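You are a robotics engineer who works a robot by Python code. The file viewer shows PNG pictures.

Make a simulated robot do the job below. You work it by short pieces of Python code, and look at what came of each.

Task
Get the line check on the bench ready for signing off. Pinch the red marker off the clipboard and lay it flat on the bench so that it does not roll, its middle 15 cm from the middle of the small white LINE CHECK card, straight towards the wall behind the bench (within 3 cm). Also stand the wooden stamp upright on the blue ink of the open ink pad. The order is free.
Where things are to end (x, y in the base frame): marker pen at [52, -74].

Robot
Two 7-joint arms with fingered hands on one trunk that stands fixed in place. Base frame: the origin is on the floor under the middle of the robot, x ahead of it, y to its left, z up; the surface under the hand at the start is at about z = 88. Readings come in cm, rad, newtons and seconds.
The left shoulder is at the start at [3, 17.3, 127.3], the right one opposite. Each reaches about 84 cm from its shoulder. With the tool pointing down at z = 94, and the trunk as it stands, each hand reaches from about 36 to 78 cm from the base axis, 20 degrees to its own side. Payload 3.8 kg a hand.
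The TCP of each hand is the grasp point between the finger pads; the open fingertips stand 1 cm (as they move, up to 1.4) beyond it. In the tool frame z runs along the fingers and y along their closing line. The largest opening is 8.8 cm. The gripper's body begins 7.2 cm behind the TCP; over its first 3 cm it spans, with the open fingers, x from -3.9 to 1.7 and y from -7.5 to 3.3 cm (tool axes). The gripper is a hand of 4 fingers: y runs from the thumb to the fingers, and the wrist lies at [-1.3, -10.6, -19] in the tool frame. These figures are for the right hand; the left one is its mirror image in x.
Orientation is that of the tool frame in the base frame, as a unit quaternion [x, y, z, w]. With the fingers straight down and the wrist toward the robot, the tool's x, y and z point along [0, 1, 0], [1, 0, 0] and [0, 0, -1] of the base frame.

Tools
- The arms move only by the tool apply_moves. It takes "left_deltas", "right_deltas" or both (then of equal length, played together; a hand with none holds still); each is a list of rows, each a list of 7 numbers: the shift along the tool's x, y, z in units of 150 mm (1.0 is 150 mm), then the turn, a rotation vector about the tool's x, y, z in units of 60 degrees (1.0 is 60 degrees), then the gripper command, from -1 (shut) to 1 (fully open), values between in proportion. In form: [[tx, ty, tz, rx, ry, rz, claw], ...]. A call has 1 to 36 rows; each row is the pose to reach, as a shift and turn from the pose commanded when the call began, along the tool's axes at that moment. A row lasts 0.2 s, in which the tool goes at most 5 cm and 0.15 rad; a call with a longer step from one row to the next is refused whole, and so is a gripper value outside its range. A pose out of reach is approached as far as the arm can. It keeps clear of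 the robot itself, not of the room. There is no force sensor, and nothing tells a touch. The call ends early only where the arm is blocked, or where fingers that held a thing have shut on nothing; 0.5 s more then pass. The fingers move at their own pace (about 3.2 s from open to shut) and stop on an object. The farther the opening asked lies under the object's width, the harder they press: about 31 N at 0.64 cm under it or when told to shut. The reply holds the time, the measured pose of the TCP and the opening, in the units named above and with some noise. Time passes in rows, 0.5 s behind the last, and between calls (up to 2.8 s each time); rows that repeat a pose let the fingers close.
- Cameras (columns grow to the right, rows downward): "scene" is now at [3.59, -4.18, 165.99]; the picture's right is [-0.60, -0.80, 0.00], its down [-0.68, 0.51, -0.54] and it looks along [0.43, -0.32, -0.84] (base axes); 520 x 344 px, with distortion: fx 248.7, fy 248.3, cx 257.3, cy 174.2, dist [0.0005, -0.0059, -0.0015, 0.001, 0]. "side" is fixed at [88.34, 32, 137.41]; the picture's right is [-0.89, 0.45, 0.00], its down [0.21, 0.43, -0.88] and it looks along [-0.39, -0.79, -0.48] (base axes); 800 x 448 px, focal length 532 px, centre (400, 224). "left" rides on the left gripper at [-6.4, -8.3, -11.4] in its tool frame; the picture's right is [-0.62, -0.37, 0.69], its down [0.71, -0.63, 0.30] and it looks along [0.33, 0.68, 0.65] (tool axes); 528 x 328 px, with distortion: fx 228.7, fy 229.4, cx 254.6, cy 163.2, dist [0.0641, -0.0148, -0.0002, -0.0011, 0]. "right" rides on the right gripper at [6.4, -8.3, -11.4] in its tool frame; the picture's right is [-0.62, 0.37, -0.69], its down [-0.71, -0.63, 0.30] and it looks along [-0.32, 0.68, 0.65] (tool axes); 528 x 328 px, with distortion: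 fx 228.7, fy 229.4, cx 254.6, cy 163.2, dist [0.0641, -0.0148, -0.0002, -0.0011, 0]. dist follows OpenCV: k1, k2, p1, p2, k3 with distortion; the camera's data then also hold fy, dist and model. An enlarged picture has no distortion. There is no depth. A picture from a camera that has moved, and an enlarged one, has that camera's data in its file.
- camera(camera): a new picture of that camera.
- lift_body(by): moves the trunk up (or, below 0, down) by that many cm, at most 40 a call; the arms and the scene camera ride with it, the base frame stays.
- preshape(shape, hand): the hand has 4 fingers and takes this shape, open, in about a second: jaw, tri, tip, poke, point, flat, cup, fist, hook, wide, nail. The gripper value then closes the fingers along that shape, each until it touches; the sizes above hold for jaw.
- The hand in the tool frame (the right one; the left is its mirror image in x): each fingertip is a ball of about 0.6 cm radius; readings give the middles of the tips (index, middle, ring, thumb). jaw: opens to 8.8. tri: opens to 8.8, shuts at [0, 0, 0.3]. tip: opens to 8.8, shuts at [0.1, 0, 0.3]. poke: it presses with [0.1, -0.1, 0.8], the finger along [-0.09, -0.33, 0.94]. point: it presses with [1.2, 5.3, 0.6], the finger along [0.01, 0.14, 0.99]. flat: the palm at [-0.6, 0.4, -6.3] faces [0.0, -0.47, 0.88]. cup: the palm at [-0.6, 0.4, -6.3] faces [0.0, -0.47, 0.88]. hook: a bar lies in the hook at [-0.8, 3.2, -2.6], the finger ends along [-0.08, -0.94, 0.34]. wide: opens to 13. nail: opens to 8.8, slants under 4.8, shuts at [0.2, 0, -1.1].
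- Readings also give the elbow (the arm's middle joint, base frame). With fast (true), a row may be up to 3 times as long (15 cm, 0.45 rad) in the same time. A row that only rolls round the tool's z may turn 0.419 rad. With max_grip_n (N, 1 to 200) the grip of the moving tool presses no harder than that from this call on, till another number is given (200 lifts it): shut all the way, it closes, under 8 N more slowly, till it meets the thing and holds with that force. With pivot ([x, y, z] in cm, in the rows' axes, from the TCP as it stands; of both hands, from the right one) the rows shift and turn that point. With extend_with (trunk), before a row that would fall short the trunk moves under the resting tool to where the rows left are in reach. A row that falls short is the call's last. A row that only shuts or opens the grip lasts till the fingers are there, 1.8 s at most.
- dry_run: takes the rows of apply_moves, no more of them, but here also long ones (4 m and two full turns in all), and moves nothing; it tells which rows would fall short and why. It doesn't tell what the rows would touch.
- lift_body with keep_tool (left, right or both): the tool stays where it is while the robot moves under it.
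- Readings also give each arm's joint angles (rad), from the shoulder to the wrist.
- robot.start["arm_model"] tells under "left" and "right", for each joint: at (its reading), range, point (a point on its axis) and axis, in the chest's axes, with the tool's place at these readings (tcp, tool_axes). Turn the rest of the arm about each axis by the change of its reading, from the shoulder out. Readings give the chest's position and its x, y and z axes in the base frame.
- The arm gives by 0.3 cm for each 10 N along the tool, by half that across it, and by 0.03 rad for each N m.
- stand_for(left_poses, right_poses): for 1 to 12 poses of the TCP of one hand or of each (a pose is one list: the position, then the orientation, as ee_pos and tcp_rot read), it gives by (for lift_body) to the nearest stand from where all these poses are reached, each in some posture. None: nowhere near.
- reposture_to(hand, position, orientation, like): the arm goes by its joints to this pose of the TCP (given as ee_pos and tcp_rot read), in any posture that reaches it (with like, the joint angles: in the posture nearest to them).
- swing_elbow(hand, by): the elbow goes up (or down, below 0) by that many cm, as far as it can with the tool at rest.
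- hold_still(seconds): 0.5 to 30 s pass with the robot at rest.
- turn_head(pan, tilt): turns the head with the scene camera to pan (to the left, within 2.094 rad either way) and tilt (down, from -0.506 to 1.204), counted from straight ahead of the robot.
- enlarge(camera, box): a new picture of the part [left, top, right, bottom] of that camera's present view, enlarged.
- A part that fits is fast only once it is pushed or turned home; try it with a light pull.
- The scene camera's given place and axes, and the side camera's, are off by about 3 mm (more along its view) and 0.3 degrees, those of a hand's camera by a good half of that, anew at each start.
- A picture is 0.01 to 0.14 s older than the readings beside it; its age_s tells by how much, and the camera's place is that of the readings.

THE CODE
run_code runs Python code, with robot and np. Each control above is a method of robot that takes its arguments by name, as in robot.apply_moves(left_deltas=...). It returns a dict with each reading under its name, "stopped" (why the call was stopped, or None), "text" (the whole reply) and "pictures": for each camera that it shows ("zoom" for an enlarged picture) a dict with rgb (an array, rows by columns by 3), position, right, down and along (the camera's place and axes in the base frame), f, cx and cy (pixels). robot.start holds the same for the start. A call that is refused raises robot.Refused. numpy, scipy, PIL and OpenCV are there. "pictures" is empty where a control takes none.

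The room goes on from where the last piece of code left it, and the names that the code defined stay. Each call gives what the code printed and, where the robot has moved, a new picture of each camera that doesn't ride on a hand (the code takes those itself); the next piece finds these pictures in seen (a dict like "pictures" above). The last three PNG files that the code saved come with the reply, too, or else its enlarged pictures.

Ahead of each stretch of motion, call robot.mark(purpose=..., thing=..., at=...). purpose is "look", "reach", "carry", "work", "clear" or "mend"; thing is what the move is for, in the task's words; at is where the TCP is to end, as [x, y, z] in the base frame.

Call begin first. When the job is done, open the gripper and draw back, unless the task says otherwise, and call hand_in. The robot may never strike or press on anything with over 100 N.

Request:
begin()

```text
The code runs in /workdir/runs/start0.
t: 0.0
left_ee_pos: [52.6, -1.06, 111.18]
left_tcp_rot: [0.707, 0.707, 0.0, 0.0]
left_grip_width: 8.77
left_shape: jaw
left_fingertips: [[-0.55, 4.85, 0.16], [0.9, 4.95, 0.29], [2.24, 4.93, 0.01], [0.01, -5.02, 0.13]]
left_joint angles: [-0.848, 0.852, -0.572, 1.866, -1.176, 0.171, 1.562]
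left_elbow: [21.61, 6.76, 151.4]
right_ee_pos: [38.78, -46.72, 109.66]
right_tcp_rot: [0.707, 0.707, 0.0, -0.001]
right_grip_width: 8.76
right_shape: jaw
right_fingertips: [[0.52, 4.86, 0.26], [-0.92, 4.93, 0.36], [-2.33, 4.91, -0.01], [0.03, -4.98, 0.12]]
right_joint angles: [1.031, 0.326, 0.223, 1.995, 0.923, 0.253, -1.801]
right_elbow: [10.79, -38.07, 151.1]
trunk travel left (down, up): [-28.0, 31.0]
chest position: [0.0, -0.04, 127.23]
chest axes: [[1.0, 0.0004, -0.0002], [-0.0004, 1.0, 0.0002], [0.0002, -0.0002, 1.0]]
head pan, tilt: [-0.644, 1.005]
at 0 s; pictures: scene, side
```

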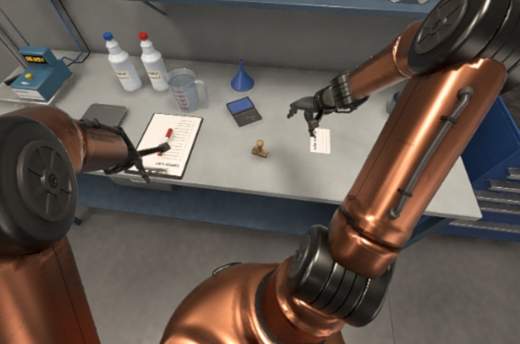

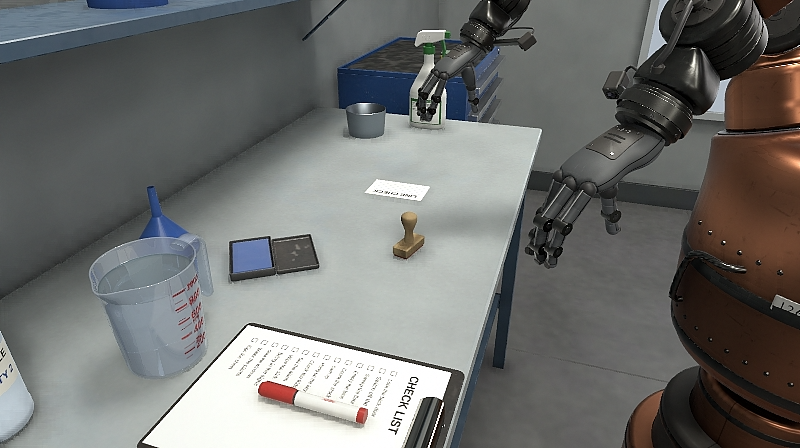

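```python
import numpy as np, cv2
from PIL import Image
print(robot.start.keys())
for k,v in robot.start['pictures'].items():
    print(k,{a:b for a,b in v.items() if a!='rgb'})
print(robot.start['arm_model'])
def save(p,name,s=1):
    im=Image.fromarray(np.asarray(p['rgb']).astype(np.uint8))
    if s!=1: im=im.resize((int(im.width*s),int(im.height*s)),Image.LANCZOS)
    im.save(name)
S0=robot.start['pictures']
save(S0['scene'],'scene.png',3)
save(S0['side'],'side.png',2)
```

```text
dict_keys(['stopped', 'text', 't', 'left_ee_pos', 'left_tcp_rot', 'left_grip_width', 'left_shape', 'left_fingertips', 'left_joint angles', 'left_elbow', 'right_ee_pos', 'right_tcp_rot', 'right_grip_width', 'right_shape', 'right_fingertips', 'right_joint angles', 'right_elbow', 'trunk travel left (down, up)', 'chest position', 'chest axes', 'head pan, tilt', 'pictures', 'arm_model'])
scene {'position': array([  3.59,  -4.18, 165.99]), 'right': array([-0.5996, -0.8003,  0.    ]), 'down': array([-0.6757,  0.5062, -0.536 ]), 'along': array([ 0.4289, -0.3214, -0.8442]), 'f': 248.7, 'cx': 257.3, 'cy': 174.2, 'fy': 248.3, 'dist': array([ 0.0005, -0.0059, -0.0015,  0.001 ,  0.    ]), 'model': 'radial', 'age_s': 0.104}
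right {'position': array([ 30.58, -40.29, 121.28]), 'right': array([ 0.3693, -0.6198,  0.6924]), 'down': array([-0.6293, -0.7151, -0.3045]), 'along': array([ 0.6838, -0.3233, -0.6541]), 'f': 228.7, 'cx': 254.6, 'cy': 163.2, 'fy': 229.4, 'dist': array([ 0.0641, -0.0148, -0.0002, -0.0011,  0.    ]), 'model': 'radial', 'age_s': 0.128}
left {'position': array([ 44.34,  -7.54, 122.61]), 'right': array([-0.3684, -0.62  , -0.6927]), 'down': array([-0.6293,  0.7148, -0.3051]), 'along': array([ 0.6842,  0.3236, -0.6536]), 'f': 228.7, 'cx': 254.6, 'cy': 163.2, 'fy': 229.4, 'dist': array([ 0.0641, -0.0148, -0.0002, -0.0011,  0.    ]), 'model': 'radial', 'age_s': 0.113}
side {'position': array([ 88.34,  32.  , 137.41]), 'right': array([-0.8942,  0.4478,  0.    ]), 'down': array([ 0.2137,  0.4267, -0.8788]), 'along': array([-0.3935, -0.7858, -0.4773]), 'f': 532.1, 'cx': 400.0, 'cy': 224.0, 'age_s': 0.111}
{'left': {'at': [-0.84858, 0.85224, -0.57212, 1.86558, -1.17688, 0.17174, 1.56277], 'range': [[-2.25147, 2.25147], [-1.46608, 2.05949], [-2.56563, 2.56563], [0.03491, 2.56563], [-2.86234, 2.86234], [-2.00713, 2.00713], [-3.00197, 3.00197]], 'point': [[2.97, 11.94, -14.83], [2.97, 17.36, 0.02], [7.78, 14.42, 7.88], [21.75, 6.58, 24.17], [29.89, 3.64, 18.85], [41.92, 0.18, 2.95], [46.14, 0.18, -2.64]], 'axis': [[-0.0002, 0.3431, 0.9393], [0.7504, 0.621, -0.2266], [-0.4975, 0.3047, -0.8122], [0.3952, 0.9131, 0.1005], [-0.5944, 0.1707, 0.7858], [0.7984, 0.0085, 0.6021], [-0.6021, -0.0002, 0.7984]], 'slides': [False, False, False, False, False, False, False], 'tcp': [52.52, -1.07, -16.03], 'tool_axes': [[-0.0004, 1.0, -0.0001], [1.0, 0.0004, 0.0004], [0.0004, -0.0001, -1.0]]}, 'right': {'at': [1.03079, 0.32725, 0.22253, 1.99491, 0.92415, 0.25237, -1.80118], 'range': [[-2.25147, 2.25147],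 [-1.46608, 2.05949], [-2.56563, 2.56563], [0.03491, 2.56563], [-2.86234, 2.86234], [-2.00713, 2.00713], [-3.00197, 3.00197]], 'point': [[2.97, -11.9, -14.83], [2.97, -17.32, 0.03], [4.57, -22.97, 7.72], [10.65, -38.02, 23.79], [17.27, -43.0, 17.91], [28.15, -47.91, 1.57], [32.36, -47.91, -4.02]], 'axis': [[0.0002, 0.3428, -0.9394], [0.8577, 0.483, 0.1764], [0.1651, -0.5836, 0.7951], [0.7291, 0.6151, 0.3001], [0.5375, -0.243, -0.8075], [0.7775, -0.228, 0.5861], [0.602, 0.0001, -0.7985]], 'slides': [False, False, False, False, False, False, False], 'tcp': [38.74, -46.65, -17.41], 'tool_axes': [[-0.0004, 1.0, -0.0002], [1.0, 0.0004, 0.0002], [0.0002, -0.0002, -1.0]]}}
at 0 s; pictures: scene.png, side.png
```

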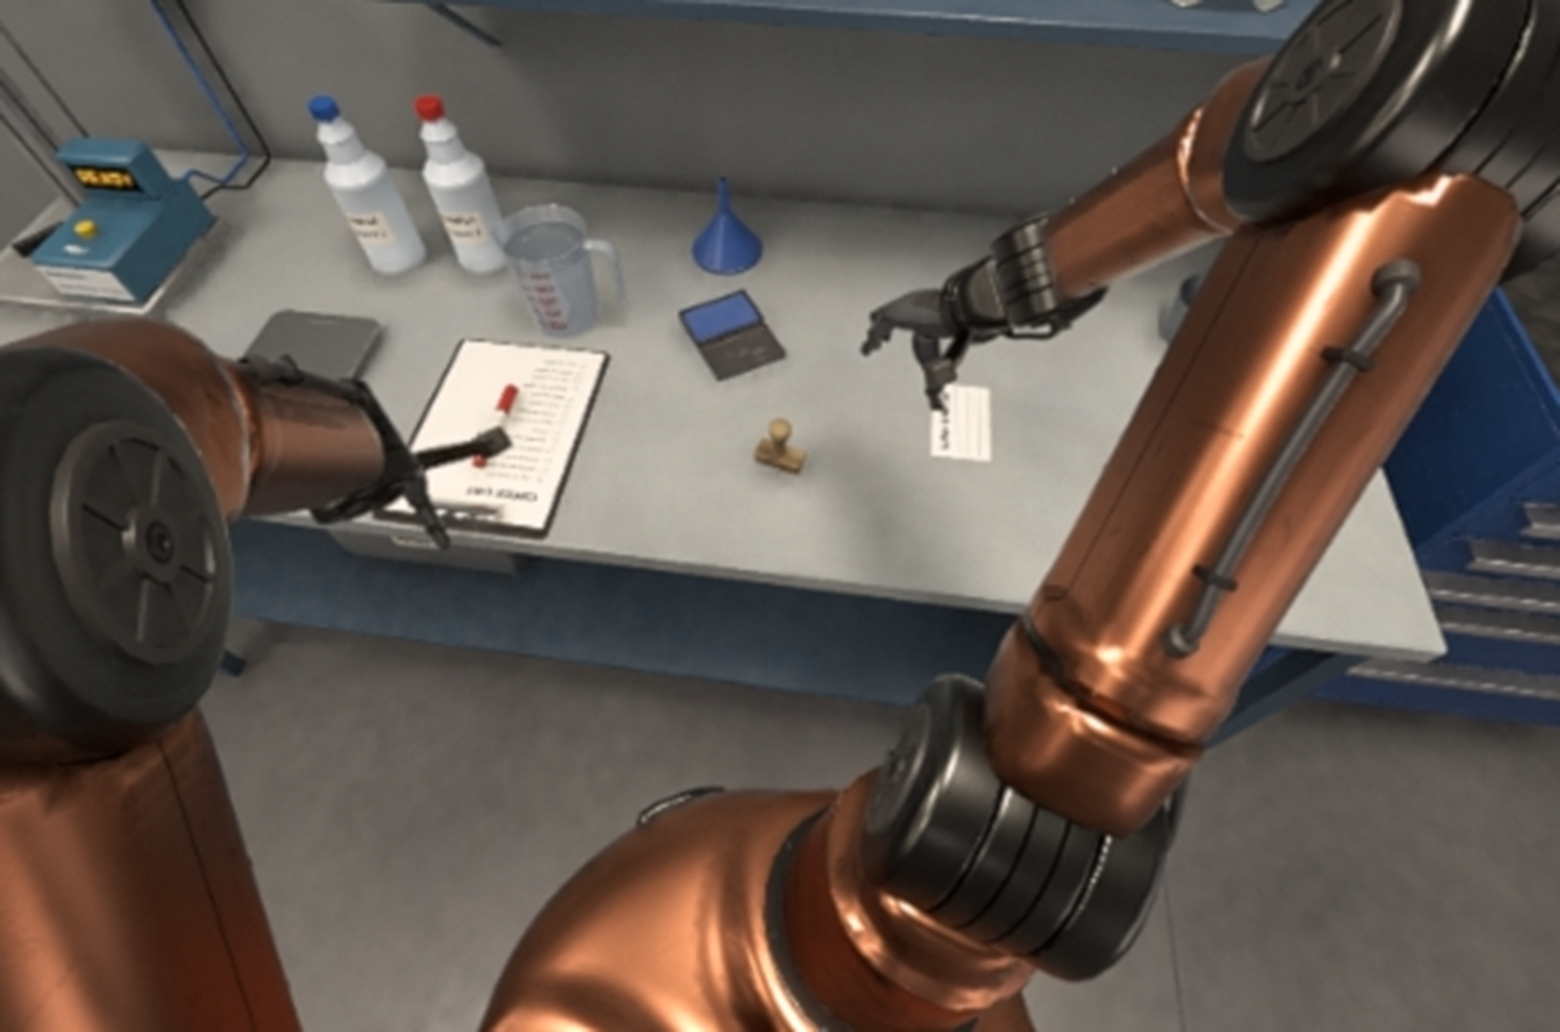

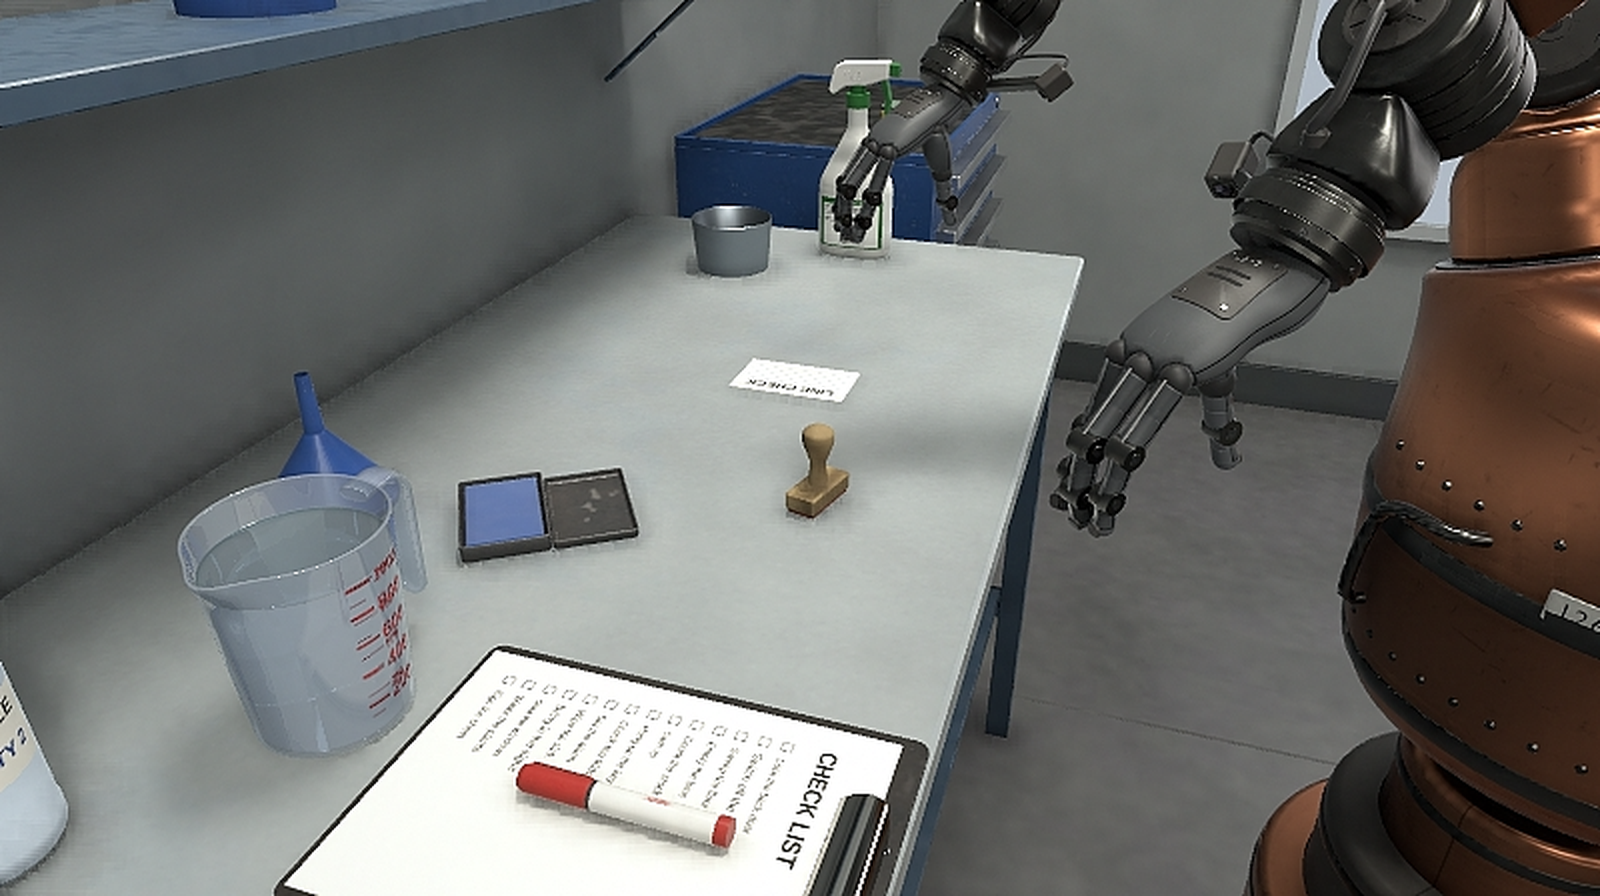

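```python
def ray(p,u,v):
    fx=p['f']; fy=p.get('fy',fx)
    if 'dist' in p and p['dist'] is not None:
        K=np.array([[fx,0,p['cx']],[0,fy,p['cy']],[0,0,1.]])
        x,y=cv2.undistortPoints(np.array([[[u,v]]],float),K,np.array(p['dist'],float))[0,0]
    else:
        x=(u-p['cx'])/fx; y=(v-p['cy'])/fy
    d=np.array(p['along'])+x*np.array(p['right'])+y*np.array(p['down'])
    return np.array(p['position'],float), d/np.linalg.norm(d)
def onz(p,u,v,z):
    o,d=ray(p,u,v); return o+d*(z-o[2])/d[2]
def tri(*obs):
    A=np.zeros((3,3));b=np.zeros(3);rs=[]
    for p,u,v in obs:
        o,d=ray(p,u,v); M=np.eye(3)-np.outer(d,d); A+=M;b+=M@o;rs.append((o,M))
    X=np.linalg.solve(A,b)
    return X,[round(float(np.linalg.norm(M@(X-o))),2) for o,M in rs]
def proj(p,X):
    X=np.asarray(X,float)-p['position']
    x=X@p['right']/(X@p['along']); y=X@p['down']/(X@p['along'])
    if 'dist' in p and p['dist'] is not None:
        k1,k2,p1,p2,k3=p['dist']; r2=x*x+y*y; s=1+k1*r2+k2*r2*r2+k3*r2**3
        x,y=x*s+2*p1*x*y+p2*(r2+2*x*x), y*s+p1*(r2+2*y*y)+2*p2*x*y
    return np.array([p['cx']+p['f']*x,p['cy']+p.get('fy',p['f'])*y])
def zoom(cam,box,name):
    r=robot.enlarge(camera=cam,box=box); p=r['pictures']['zoom']; save(p,name)
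    print(name,p['rgb'].shape,{a:b for a,b in p.items() if a!='rgb'}); return p
zs_m=zoom('side',[235,350,395,445],'a.png')
zs_s=zoom('side',[350,165,470,270],'b.png')
zs_p=zoom('side',[210,210,340,300],'c.png')
```

```text
a.png (448, 800, 3) {'position': array([ 88.34,  32.  , 137.41]), 'right': array([-0.8942,  0.4478,  0.    ]), 'down': array([ 0.2137,  0.4267, -0.8788]), 'along': array([-0.3935, -0.7858, -0.4773]), 'f': 2509.3, 'cx': 800.8, 'cy': -594.2, 'age_s': 0.111}
b.png (448, 800, 3) {'position': array([ 88.34,  32.  , 137.41]), 'right': array([-0.8942,  0.4478,  0.    ]), 'down': array([ 0.2137,  0.4267, -0.8788]), 'along': array([-0.3935, -0.7858, -0.4773]), 'f': 2270.3, 'cx': 357.3, 'cy': 251.7, 'age_s': 0.111}
c.png (448, 800, 3) {'position': array([ 88.34,  32.  , 137.41]), 'right': array([-0.8942,  0.4478,  0.    ]), 'down': array([ 0.2137,  0.4267, -0.8788]), 'along': array([-0.3935, -0.7858, -0.4773]), 'f': 2648.7, 'cx': 1022.2, 'cy': 69.7, 'age_s': 0.111}
at 0 s; pictures: a.png, b.png, c.png
```

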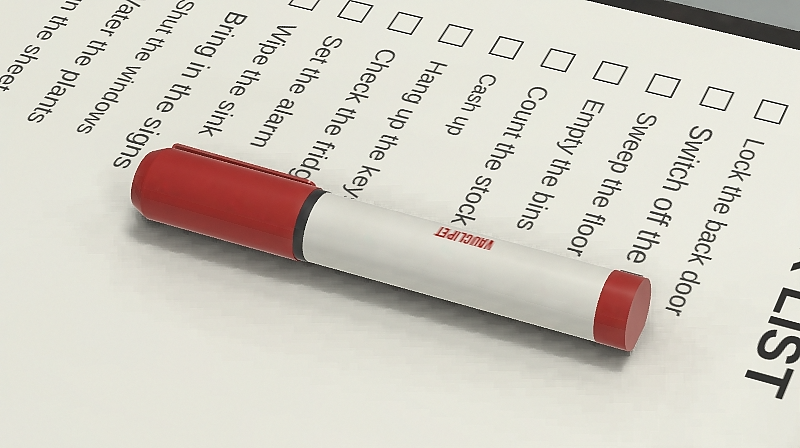

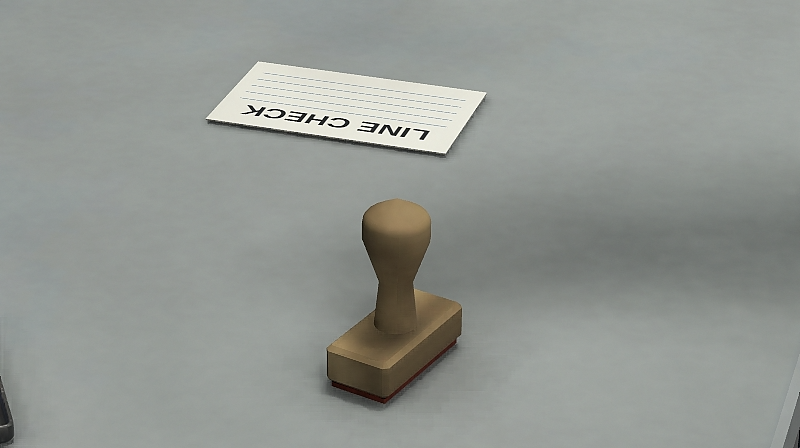

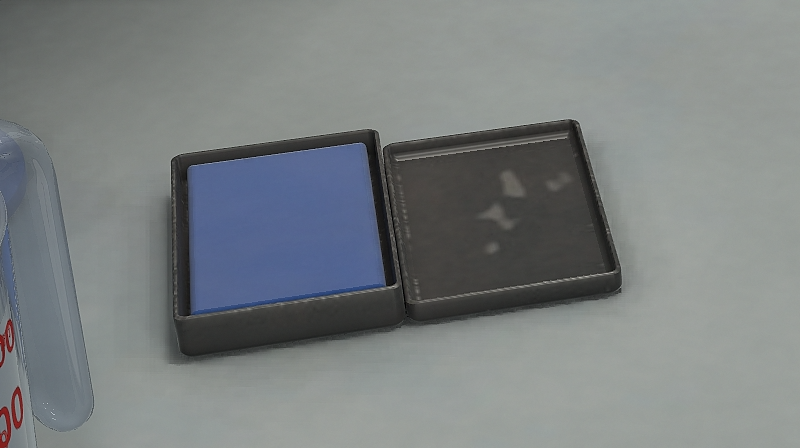

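```python
zc_m=zoom('scene',[120,100,220,190],'a.png')
zc_s=zoom('scene',[210,85,300,170],'b.png')
zc_c=zoom('scene',[280,95,370,170],'c.png')
```

```text
a.png (347, 520, 3) {'position': array([  3.59,  -4.18, 165.99]), 'right': array([-0.5996, -0.8003,  0.    ]), 'down': array([-0.6757,  0.5062, -0.536 ]), 'along': array([ 0.4289, -0.3214, -0.8442]), 'f': 955.4, 'cx': 595.9, 'cy': 285.2, 'age_s': 0.104}
b.png (347, 520, 3) {'position': array([  3.59,  -4.18, 165.99]), 'right': array([-0.5996, -0.8003,  0.    ]), 'down': array([-0.6757,  0.5062, -0.536 ]), 'along': array([ 0.4289, -0.3214, -0.8442]), 'f': 1014.1, 'cx': 269.5, 'cy': 363.8, 'age_s': 0.104}
c.png (347, 520, 3) {'position': array([  3.59,  -4.18, 165.99]), 'right': array([-0.5996, -0.8003,  0.    ]), 'down': array([-0.6757,  0.5062, -0.536 ]), 'along': array([ 0.4289, -0.3214, -0.8442]), 'f': 1148.3, 'cx': -52.3, 'cy': 365.7, 'age_s': 0.104}
at 0 s; pictures: a.png, b.png, c.png
```

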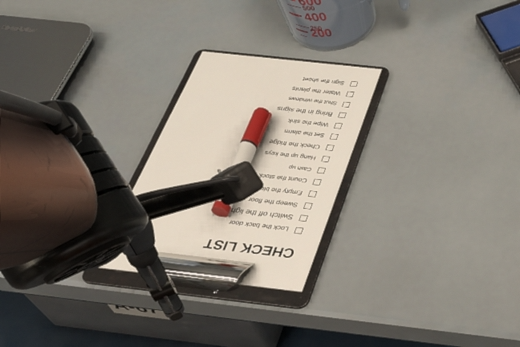

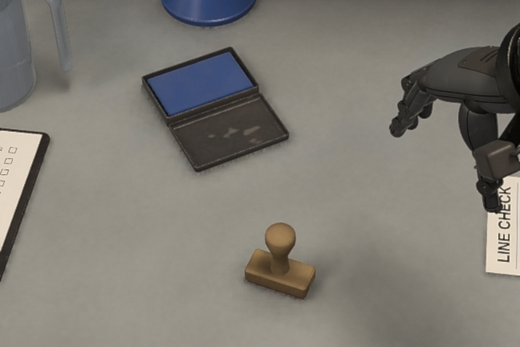

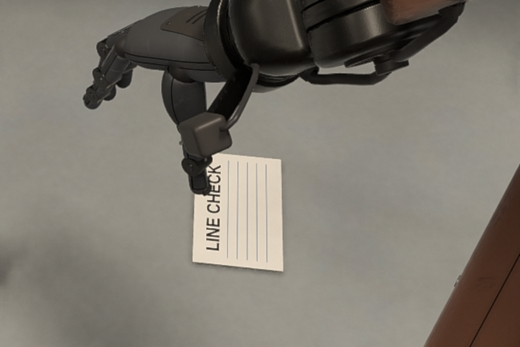

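```python
save(S0['left'],'a.png',2);save(S0['right'],'b.png',2)
```

```text
at 0 s; pictures: a.png, b.png
```

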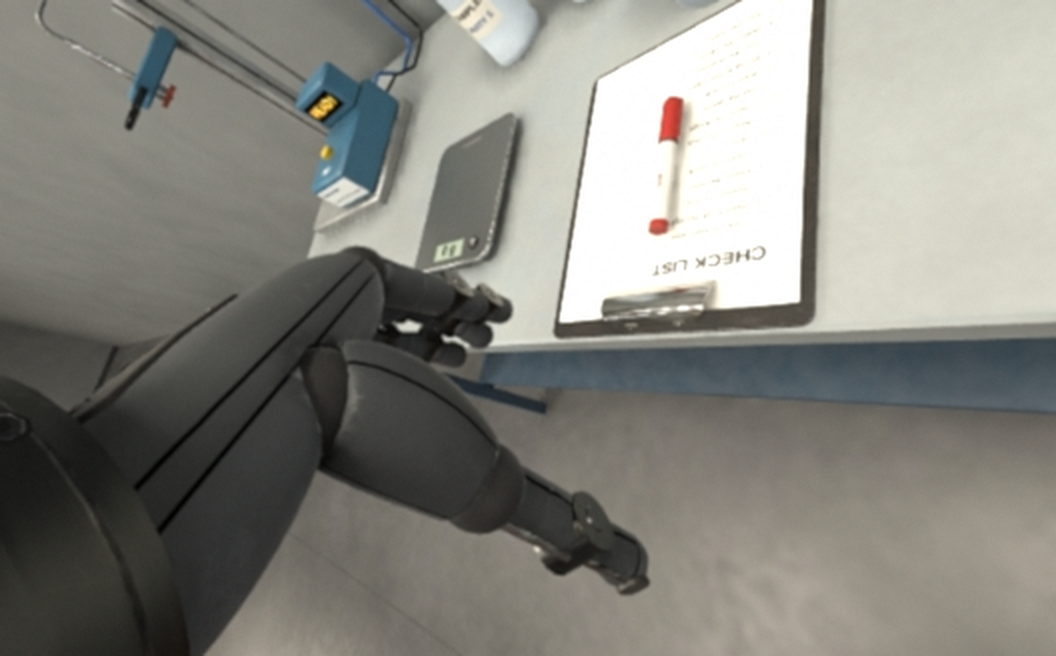

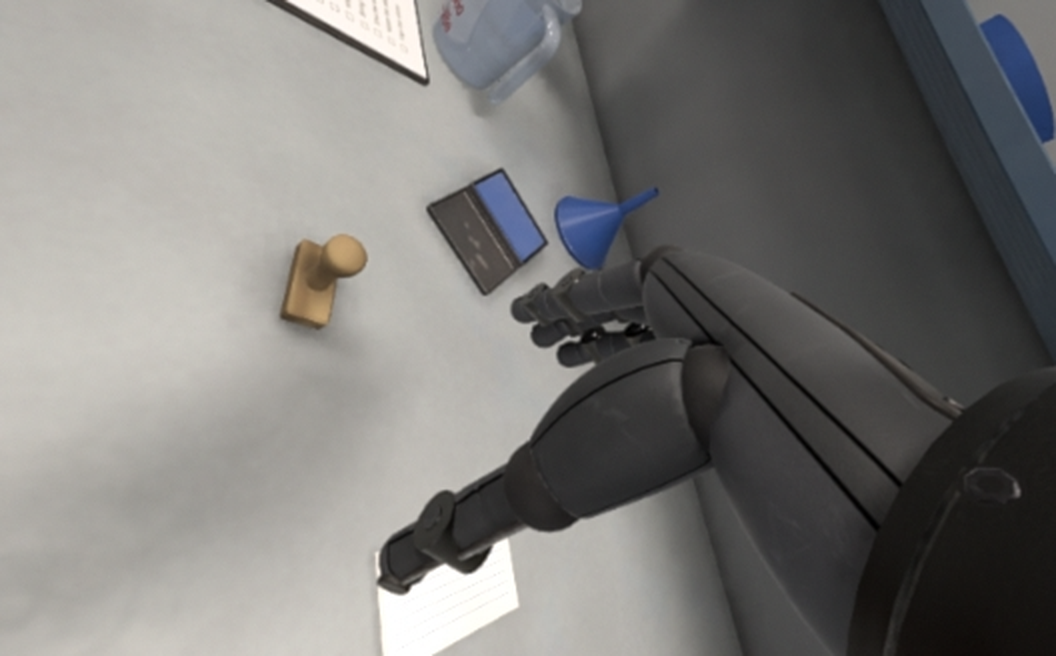

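```python
zl_m=zoom('left',[280,35,390,130],'a.png'); save(zl_m,'a.png',2)
zr_s=zoom('right',[120,105,210,175],'b.png'); save(zr_s,'b.png',2)
zr_p=zoom('right',[200,75,290,155],'c.png'); save(zr_p,'c.png',2)
```

```text
a.png (328, 528, 3) {'position': array([ 44.34,  -7.54, 122.61]), 'right': array([-0.3684, -0.62  , -0.6927]), 'down': array([-0.6293,  0.7148, -0.3051]), 'along': array([ 0.6842,  0.3236, -0.6536]), 'f': 806.9, 'cx': -14.5, 'cy': 442.7, 'age_s': 0.113}
b.png (328, 528, 3) {'position': array([ 30.58, -40.29, 121.28]), 'right': array([ 0.3693, -0.6198,  0.6924]), 'down': array([-0.6293, -0.7151, -0.3045]), 'along': array([ 0.6838, -0.3233, -0.6541]), 'f': 1082.6, 'cx': 680.5, 'cy': 272.8, 'age_s': 0.128}
c.png (328, 528, 3) {'position': array([ 30.58, -40.29, 121.28]), 'right': array([ 0.3693, -0.6198,  0.6924]), 'down': array([-0.6293, -0.7151, -0.3045]), 'along': array([ 0.6838, -0.3233, -0.6541]), 'f': 951.3, 'cx': 303.4, 'cy': 362.2, 'age_s': 0.128}
at 0 s; pictures: a.png, b.png, c.png
```

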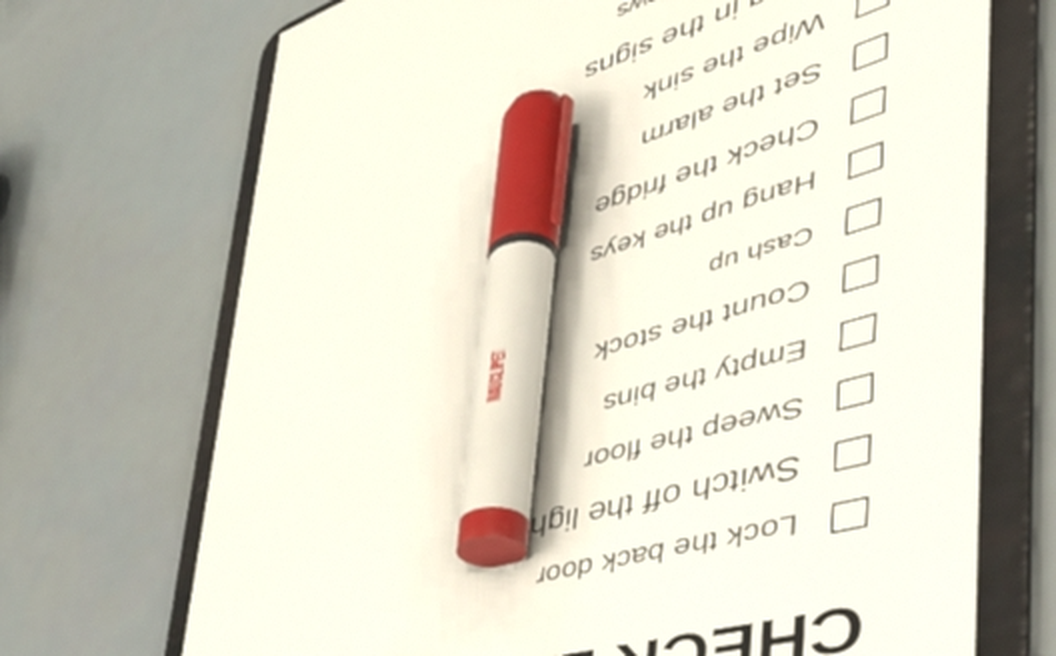

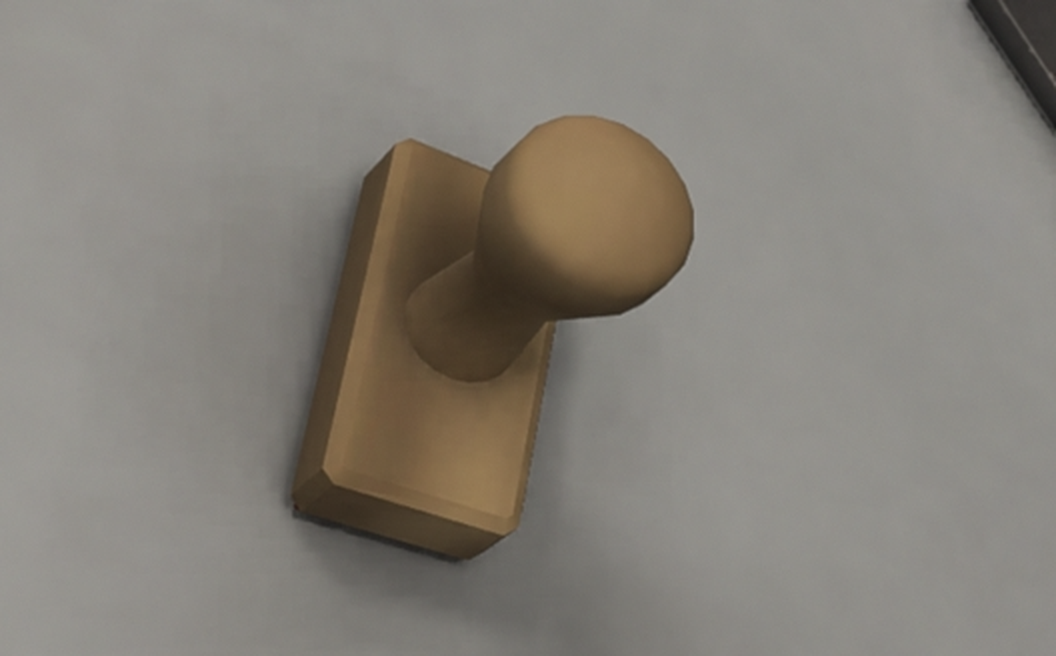

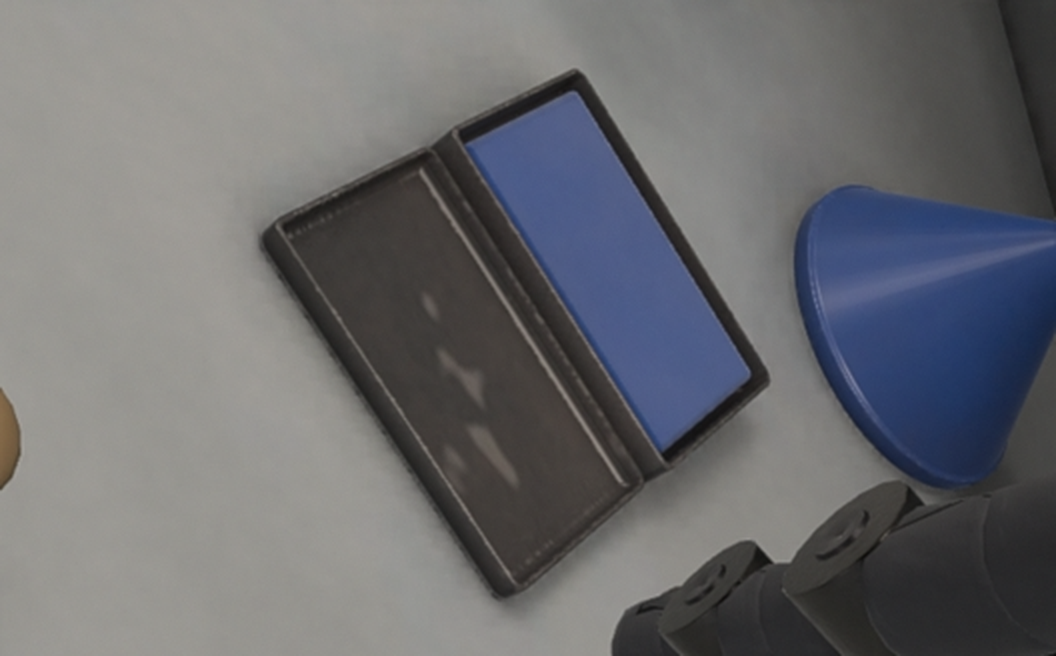

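```python
zc_m2=zoom('scene',[125,113,211,170],'a.png'); save(zc_m2,'a.png',2)
zc_s2=zoom('scene',[217,120,303,177],'b.png'); save(zc_s2,'b.png',2)
zc_p2=zoom('scene',[202,83,288,140],'c.png'); save(zc_p2,'c.png',2)
```

```text
a.png (347, 520, 3) {'position': array([  3.59,  -4.18, 165.99]), 'right': array([-0.5996, -0.8003,  0.    ]), 'down': array([-0.6757,  0.5062, -0.536 ]), 'along': array([ 0.4289, -0.3214, -0.8442]), 'f': 1499.2, 'cx': 798.8, 'cy': 370.3, 'age_s': 0.104}
b.png (347, 520, 3) {'position': array([  3.59,  -4.18, 165.99]), 'right': array([-0.5996, -0.8003,  0.    ]), 'down': array([-0.6757,  0.5062, -0.536 ]), 'along': array([ 0.4289, -0.3214, -0.8442]), 'f': 1503.5, 'cx': 243.6, 'cy': 328.7, 'age_s': 0.104}
c.png (347, 520, 3) {'position': array([  3.59,  -4.18, 165.99]), 'right': array([-0.5996, -0.8003,  0.    ]), 'down': array([-0.6757,  0.5062, -0.536 ]), 'along': array([ 0.4289, -0.3214, -0.8442]), 'f': 1505.0, 'cx': 334.5, 'cy': 552.7, 'age_s': 0.104}
at 0 s; pictures: a.png, b.png, c.png
```

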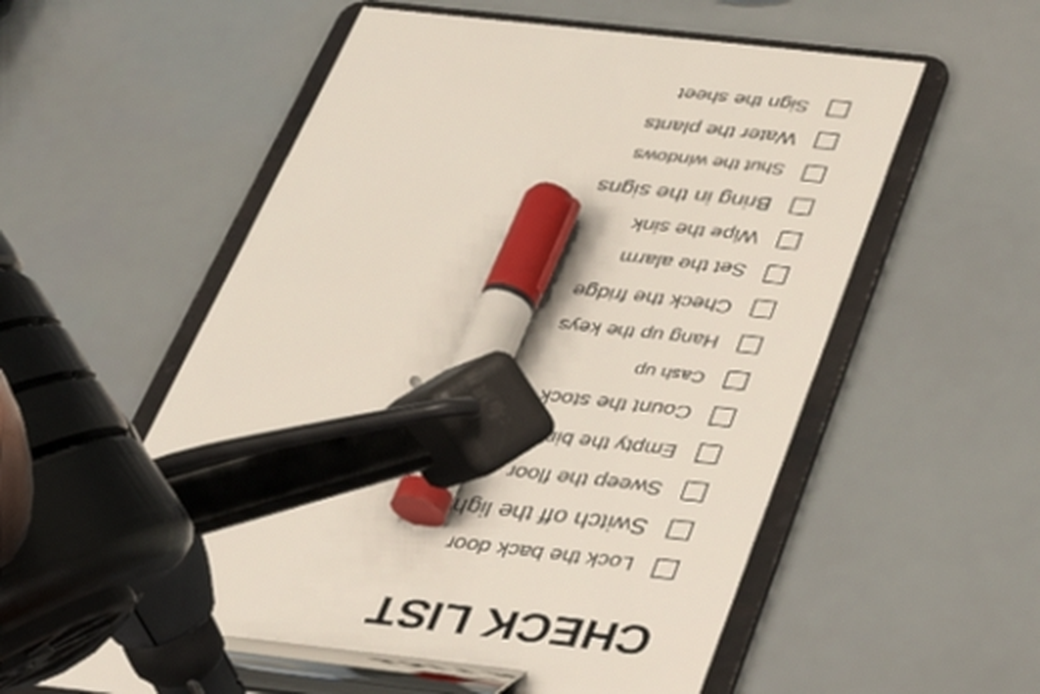

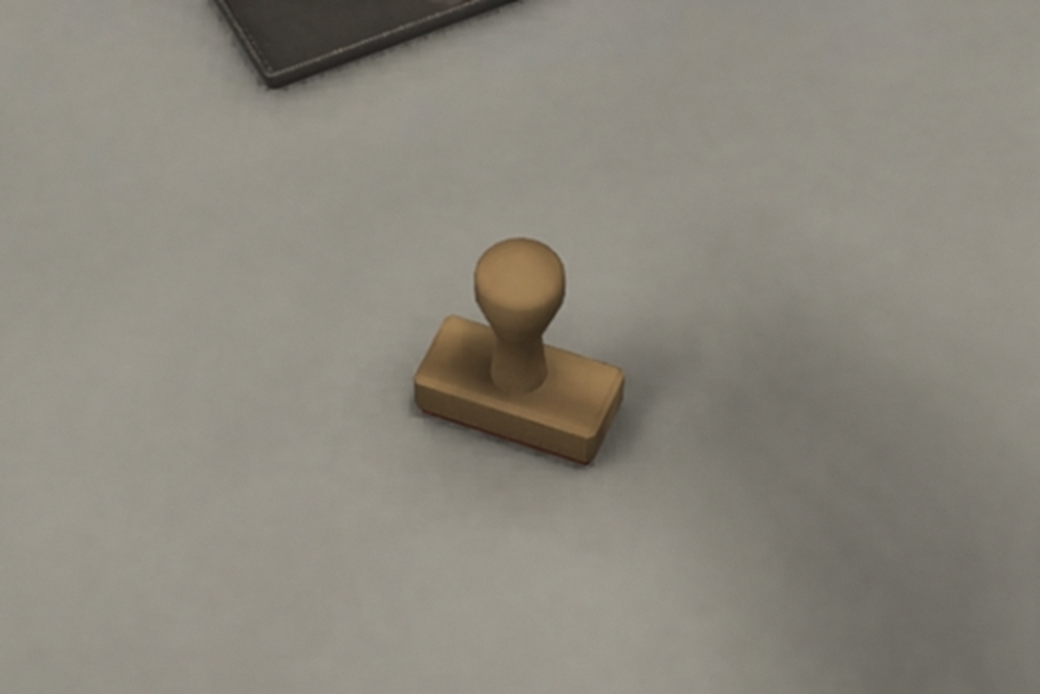

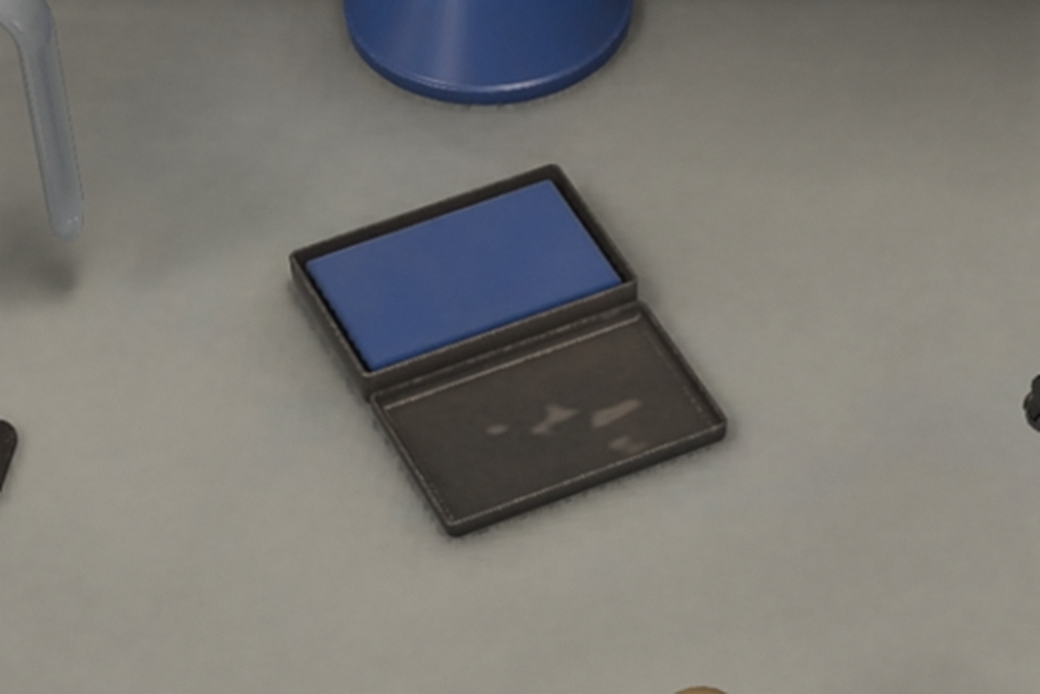

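```python
np.set_printoptions(precision=2,suppress=True)
H=lambda p,u,v:(p,u/2,v/2)
print('box lock',tri((zs_m,770,111),H(zl_m,850,515),H(zc_m2,665,569)))
print('box cash',tri((zs_m,506,47),H(zl_m,861,273),H(zc_m2,736,380)))
print('box cash?',tri((zs_m,506,47),H(zl_m,863,216),H(zc_m2,736,380)))
print('box alarm',tri((zs_m,354,11),H(zl_m,870,51),H(zc_m2,776,274)))
print('tail',tri((zs_m,638,314),H(zl_m,491,546),H(zc_m2,418,510)))
print('cap tip',tri((zs_m,137,182),H(zl_m,538,102),H(zc_m2,550,193)))
print('ring',tri((zs_m,311,226),H(zl_m,523,255),H(zc_m2,508,302)))
print('--ink')
print(tri((zs_p,188,167),H(zr_p,751,375),H(zc_p2,550,180)))
print(tri((zs_p,191,310),H(zr_p,577,91),H(zc_p2,306,262)))
print('--rim')
rim=[tri((zs_p,173,156),H(zr_p,770,381),H(zc_p2,555,165)),
tri((zs_p,175,319),H(zr_p,578,69),H(zc_p2,290,255)),
tri((zs_p,401,287),H(zr_p,453,130),H(zc_p2,365,377)),
tri((zs_p,377,129),H(zr_p,668,466),H(zc_p2,636,282))]
for r in rim: print(r)
print('--card')
print(tri((zs_s,446,154),(zc_c,193,262)))
print(tri((zs_s,487,93),(zc_c,283,271)))
print(tri((zs_s,258,62),(zc_c,281,159),H(S0['right'],519,605)))
for u,v in [(446,154),(487,93),(258,62),(206,119)]: print(onz(zs_s,u,v,88.1))
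print('--stamp')
print('knob',tri((zs_s,396.5,229),H(zr_s,585,216),H(zc_s2,520,283)))
print(tri((zs_s,326,349),H(zc_s2,450,316)))
print(tri((zs_s,386,368),H(zr_s,402,143),H(zc_s2,417,377)))
print(tri((zs_s,462,305),H(zr_s,328,477),H(zc_s2,591,436)))
print(tri(H(zr_s,514,524),H(zc_s2,622,370)))
print('base',tri((zs_s,457,343),H(zr_s,296,513),H(zc_s2,588,464)))
print('--bench edge')
for u,v in [(1083,258),(925,740)]: print(onz(S0['side'],u/2,v/2,88))
for u,v in [(632,216),(0,600)]: print(onz(S0['side'],u/2,v/2,88))
for u,v in [(1443,650),(560,541),(300,163),(1000,220)]: print(onz(S0['scene'],u/3,v/3,88))
print('funnel tip',tri(H(S0['side'],302,374),(S0['scene'],722/3,178/3),H(S0['right'],656,191)))
print('cup',onz(S0['side'],733/2,264/2,88),'spray',onz(S0['side'],855/2,250/2,88))
print('jug',onz(S0['side'],335/2,700/2,88))
```

```text
box lock (array([ 66.47, -13.85,  88.13]), [0.16, 0.34, 0.23])
box cash (array([ 71.82, -19.07,  87.91]), [0.27, 0.6, 0.35])
box cash? (array([ 71.99, -19.36,  88.17]), [0.15, 0.33, 0.22])
box alarm (array([ 75.32, -22.67,  88.17]), [0.14, 0.33, 0.22])
tail (array([72.7 , -8.5 , 88.95]), [0.24, 0.43, 0.26])
cap tip (array([ 82.49, -18.12,  88.99]), [0.15, 0.35, 0.22])
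ring (array([ 78.93, -14.71,  88.95]), [0.16, 0.36, 0.24])
--ink
(array([ 78.45, -54.3 ,  89.33]), [0.17, 0.34, 0.34])
(array([ 80.19, -44.61,  89.42]), [0.11, 0.31, 0.32])
--rim
(array([ 78.82, -54.85,  89.54]), [0.12, 0.31, 0.31])
(array([ 80.77, -44.22,  89.52]), [0.14, 0.34, 0.36])
(array([ 73.79, -42.9 ,  89.57]), [0.21, 0.39, 0.33])
(array([ 71.84, -53.45,  89.64]), [0.18, 0.37, 0.33])
--card
(array([ 39.01, -56.86,  87.89]), [0.12, 0.12])
(array([ 33.67, -62.22,  87.96]), [0.16, 0.16])
(array([ 42.97, -71.03,  88.17]), [0.27, 0.31, 0.4])
[ 39.24 -56.26  88.1 ]
[ 33.85 -61.68  88.1 ]
[ 42.89 -70.69  88.1 ]
[ 48.24 -65.31  88.1 ]
--stamp
knob (array([ 50.49, -40.17,  94.41]), [0.19, 0.35, 0.33])
(array([ 53.68, -40.19,  89.43]), [0.06, 0.06])
(array([ 52.36, -37.5 ,  89.81]), [0.22, 0.35, 0.34])
(array([ 47.21, -40.54,  89.8 ]), [0.21, 0.37, 0.33])
(array([ 48.19, -42.71,  90.86]), [0.34, 0.34])
base (array([ 47.39, -40.63,  87.96]), [0.24, 0.37, 0.33])
--bench edge
[-14.9  -82.56  88.  ]
[ 58.09 -10.37  88.  ]
[  36.65 -132.2    88.  ]
[113.69 -55.    88.  ]
[-15.39 -83.68  88.  ]
[ 56.57 -11.58  88.  ]
[154.84 -11.92  88.  ]
[  68.25 -100.03   88.  ]
funnel tip (array([ 89.22, -58.96, 100.61]), [0.12, 0.17, 0.15])
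cup [  31.52 -102.82   88.  ] spray [  12.84 -100.59   88.  ]
jug [ 91.79 -31.47  88.  ]
at 0 s; pictures: none, as the robot has not moved
```

```python
from scipy.spatial.transform import Rotation as Rot, Slerp
from scipy.optimize import least_squares
for p in (zs_m,zs_s,zs_p,S0['side']): p['cam']='side'
for p in (zc_m,zc_s,zc_c,zc_m2,zc_s2,zc_p2,S0['scene']): p['cam']='scene'
for p in (zl_m,S0['left']): p['cam']='left'
for p in (zr_s,zr_p,S0['right']): p['cam']='right'
PTS={
'lock':[(zs_m,770,111),H(zl_m,850,515),H(zc_m2,665,569)],
'cash':[(zs_m,506,47),H(zl_m,863,216),H(zc_m2,736,380)],
'alarm':[(zs_m,354,11),H(zl_m,870,51),H(zc_m2,776,274)],
'tail':[(zs_m,638,314),H(zl_m,491,546),H(zc_m2,418,510)],
'captip':[(zs_m,137,182),H(zl_m,538,102),H(zc_m2,550,193)],
'ring':[(zs_m,311,226),H(zl_m,523,255),H(zc_m2,508,302)],
'ink1':[(zs_p,188,167),H(zr_p,751,375),H(zc_p2,550,180)],
'ink2':[(zs_p,191,310),H(zr_p,577,91),H(zc_p2,306,262)],
'rim1':[(zs_p,173,156),H(zr_p,770,381),H(zc_p2,555,165)],
'rim2':[(zs_p,175,319),H(zr_p,578,69),H(zc_p2,290,255)],
'rim3':[(zs_p,401,287),H(zr_p,453,130),H(zc_p2,365,377)],
'rim4':[(zs_p,377,129),H(zr_p,668,466),H(zc_p2,636,282)],
'card1':[(zs_s,446,154),(zc_c,193,262)],
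'card2':[(zs_s,487,93),(zc_c,283,271)],
'card3':[(zs_s,258,62),(zc_c,281,159),H(S0['right'],519,605)],
'knob':[(zs_s,396.5,229),H(zr_s,585,216),H(zc_s2,520,283)],
'st1':[(zs_s,386,368),H(zr_s,402,143),H(zc_s2,417,377)],
'st2':[(zs_s,462,305),H(zr_s,328,477),H(zc_s2,591,436)],
'stb':[(zs_s,457,343),H(zr_s,296,513),H(zc_s2,588,464)],
}
CAMS=['side','scene','left','right']
CAL={c:np.zeros(6) for c in CAMS}
def cal(p,C=None):
    c=(C or CAL)[p['cam']]
    R=np.array([p['right'],p['down'],p['along']]).T
    q=dict(p); q['position']=p['position']+R@c[:3]
    R2=R@Rot.from_rotvec(c[3:]).as_matrix()
    q['right'],q['down'],q['along']=R2.T
    return q
KNOWN=[]
def bundle():
    global CAL,X3
    names=list(PTS)
    x0=np.concatenate([np.zeros(24)]+[tri(*PTS[n])[0] for n in names])
    def f(x):
        C={c:x[6*i:6*i+6] for i,c in enumerate(CAMS)}; r=[]
        for c in CAMS:
            s=1 if c in('side','scene') else 0.55
            r+=list(C[c][:3]/(np.array([.2,.2,.3])*s))+list(C[c][3:]/(0.0035*s))
        for i,n in enumerate(names):
            X=x[24+3*i:27+3*i]
            for p,u,v in PTS[n]:
                d=np.linalg.norm(X-p['position'])
                sg=np.hypot(0.8,0.05*p['f']/d)
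                r+=list((proj(cal(p,C),X)-[u,v])/sg)
        for X,(p,u,v),s in KNOWN:
            d=np.linalg.norm(X-p['position'])
            r+=list((proj(cal(p,C),X)-[u,v])/np.hypot(.8,s*p['f']/d))
        return np.array(r)
    s=least_squares(f,x0,loss='soft_l1',f_scale=2)
    CAL={c:s.x[6*i:6*i+6] for i,c in enumerate(CAMS)}
    X3={n:s.x[24+3*i:27+3*i] for i,n in enumerate(names)}
    print('rms',np.sqrt(np.mean(s.fun**2)))
    for c in CAMS: print(c,CAL[c][:3],np.degrees(CAL[c][3:]))
    for n in names: print(n,X3[n])
bundle()
AM=robot.start['arm_model']
def fk(q,side='right'):
    m=AM[side]; R=np.eye(3); t=np.zeros(3); pts=[]
    for i in range(7):
        p=np.array(m['point'][i]); a=np.array(m['axis'][i]); a=a/np.linalg.norm(a)
        pts.append(R@p+t)
        Ri=Rot.from_rotvec(a*(q[i]-m['at'][i])).as_matrix()
        t=R@(p-Ri@p)+t; R=R@Ri
    return R@np.array(m['tcp'])+t, R@np.array(m['tool_axes']).T, np.array(pts)
q=np.array(AM['right']['at'])
for a in [0.035,0.15,0.25,0.35,0.5,0.6,0.7,0.8,1.0]:
    q[3]=a; P=fk(q)[2]; print(a,np.linalg.norm(P[5]-P[1]))
zs_s2=zoom('side',[375,200,445,270],'a.png'); zs_s2['cam']='side'; save(zs_s2,'a.png',2)
```

```text
rms 0.45703501798440566
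side [-0.16 -0.09  0.26] [ 0.1  -0.08 -0.06]
scene [-0.21 -0.04  0.1 ] [ 0.18 -0.15  0.19]
left [-0.07  0.08  0.01] [-0.11 -0.05 -0.07]
right [0.01 0.1  0.01] [-0.05  0.   -0.01]
lock [ 66.61 -13.72  88.56]
cash [ 72.11 -19.19  88.58]
alarm [ 75.44 -22.49  88.57]
tail [72.79 -8.39 89.36]
captip [ 82.57 -17.99  89.37]
ring [ 79.01 -14.57  89.36]
ink1 [ 78.65 -54.32  89.48]
ink2 [ 80.39 -44.64  89.59]
rim1 [ 79.02 -54.88  89.69]
rim2 [ 80.97 -44.24  89.69]
rim3 [ 73.99 -42.91  89.73]
rim4 [ 72.04 -53.47  89.79]
card1 [ 39.44 -56.56  88.33]
card2 [ 34.12 -61.9   88.39]
card3 [ 43.15 -70.91  88.4 ]
knob [ 50.71 -40.18  94.55]
st1 [ 52.56 -37.5   89.97]
st2 [ 47.42 -40.54  89.99]
stb [ 47.6  -40.63  88.16]
0.035 62.10627462442467
0.15 62.349780322188316
0.25 62.394280652137546
0.35 62.28307266257196
0.5 61.825025279399355
0.6 61.326621860241055
0.7 60.67519174915123
0.8 59.87237159403092
1.0 57.82100735203118
a.png (448, 800, 3) {'position': array([ 88.34,  32.  , 137.41]), 'right': array([-0.89,  0.45,  0.  ]), 'down': array([ 0.21,  0.43, -0.88]), 'along': array([-0.39, -0.79, -0.48]), 'f': 3405.5, 'cx': 336.0, 'cy': 153.6, 'age_s': 0.111}
at 0 s; pictures: a.png
```

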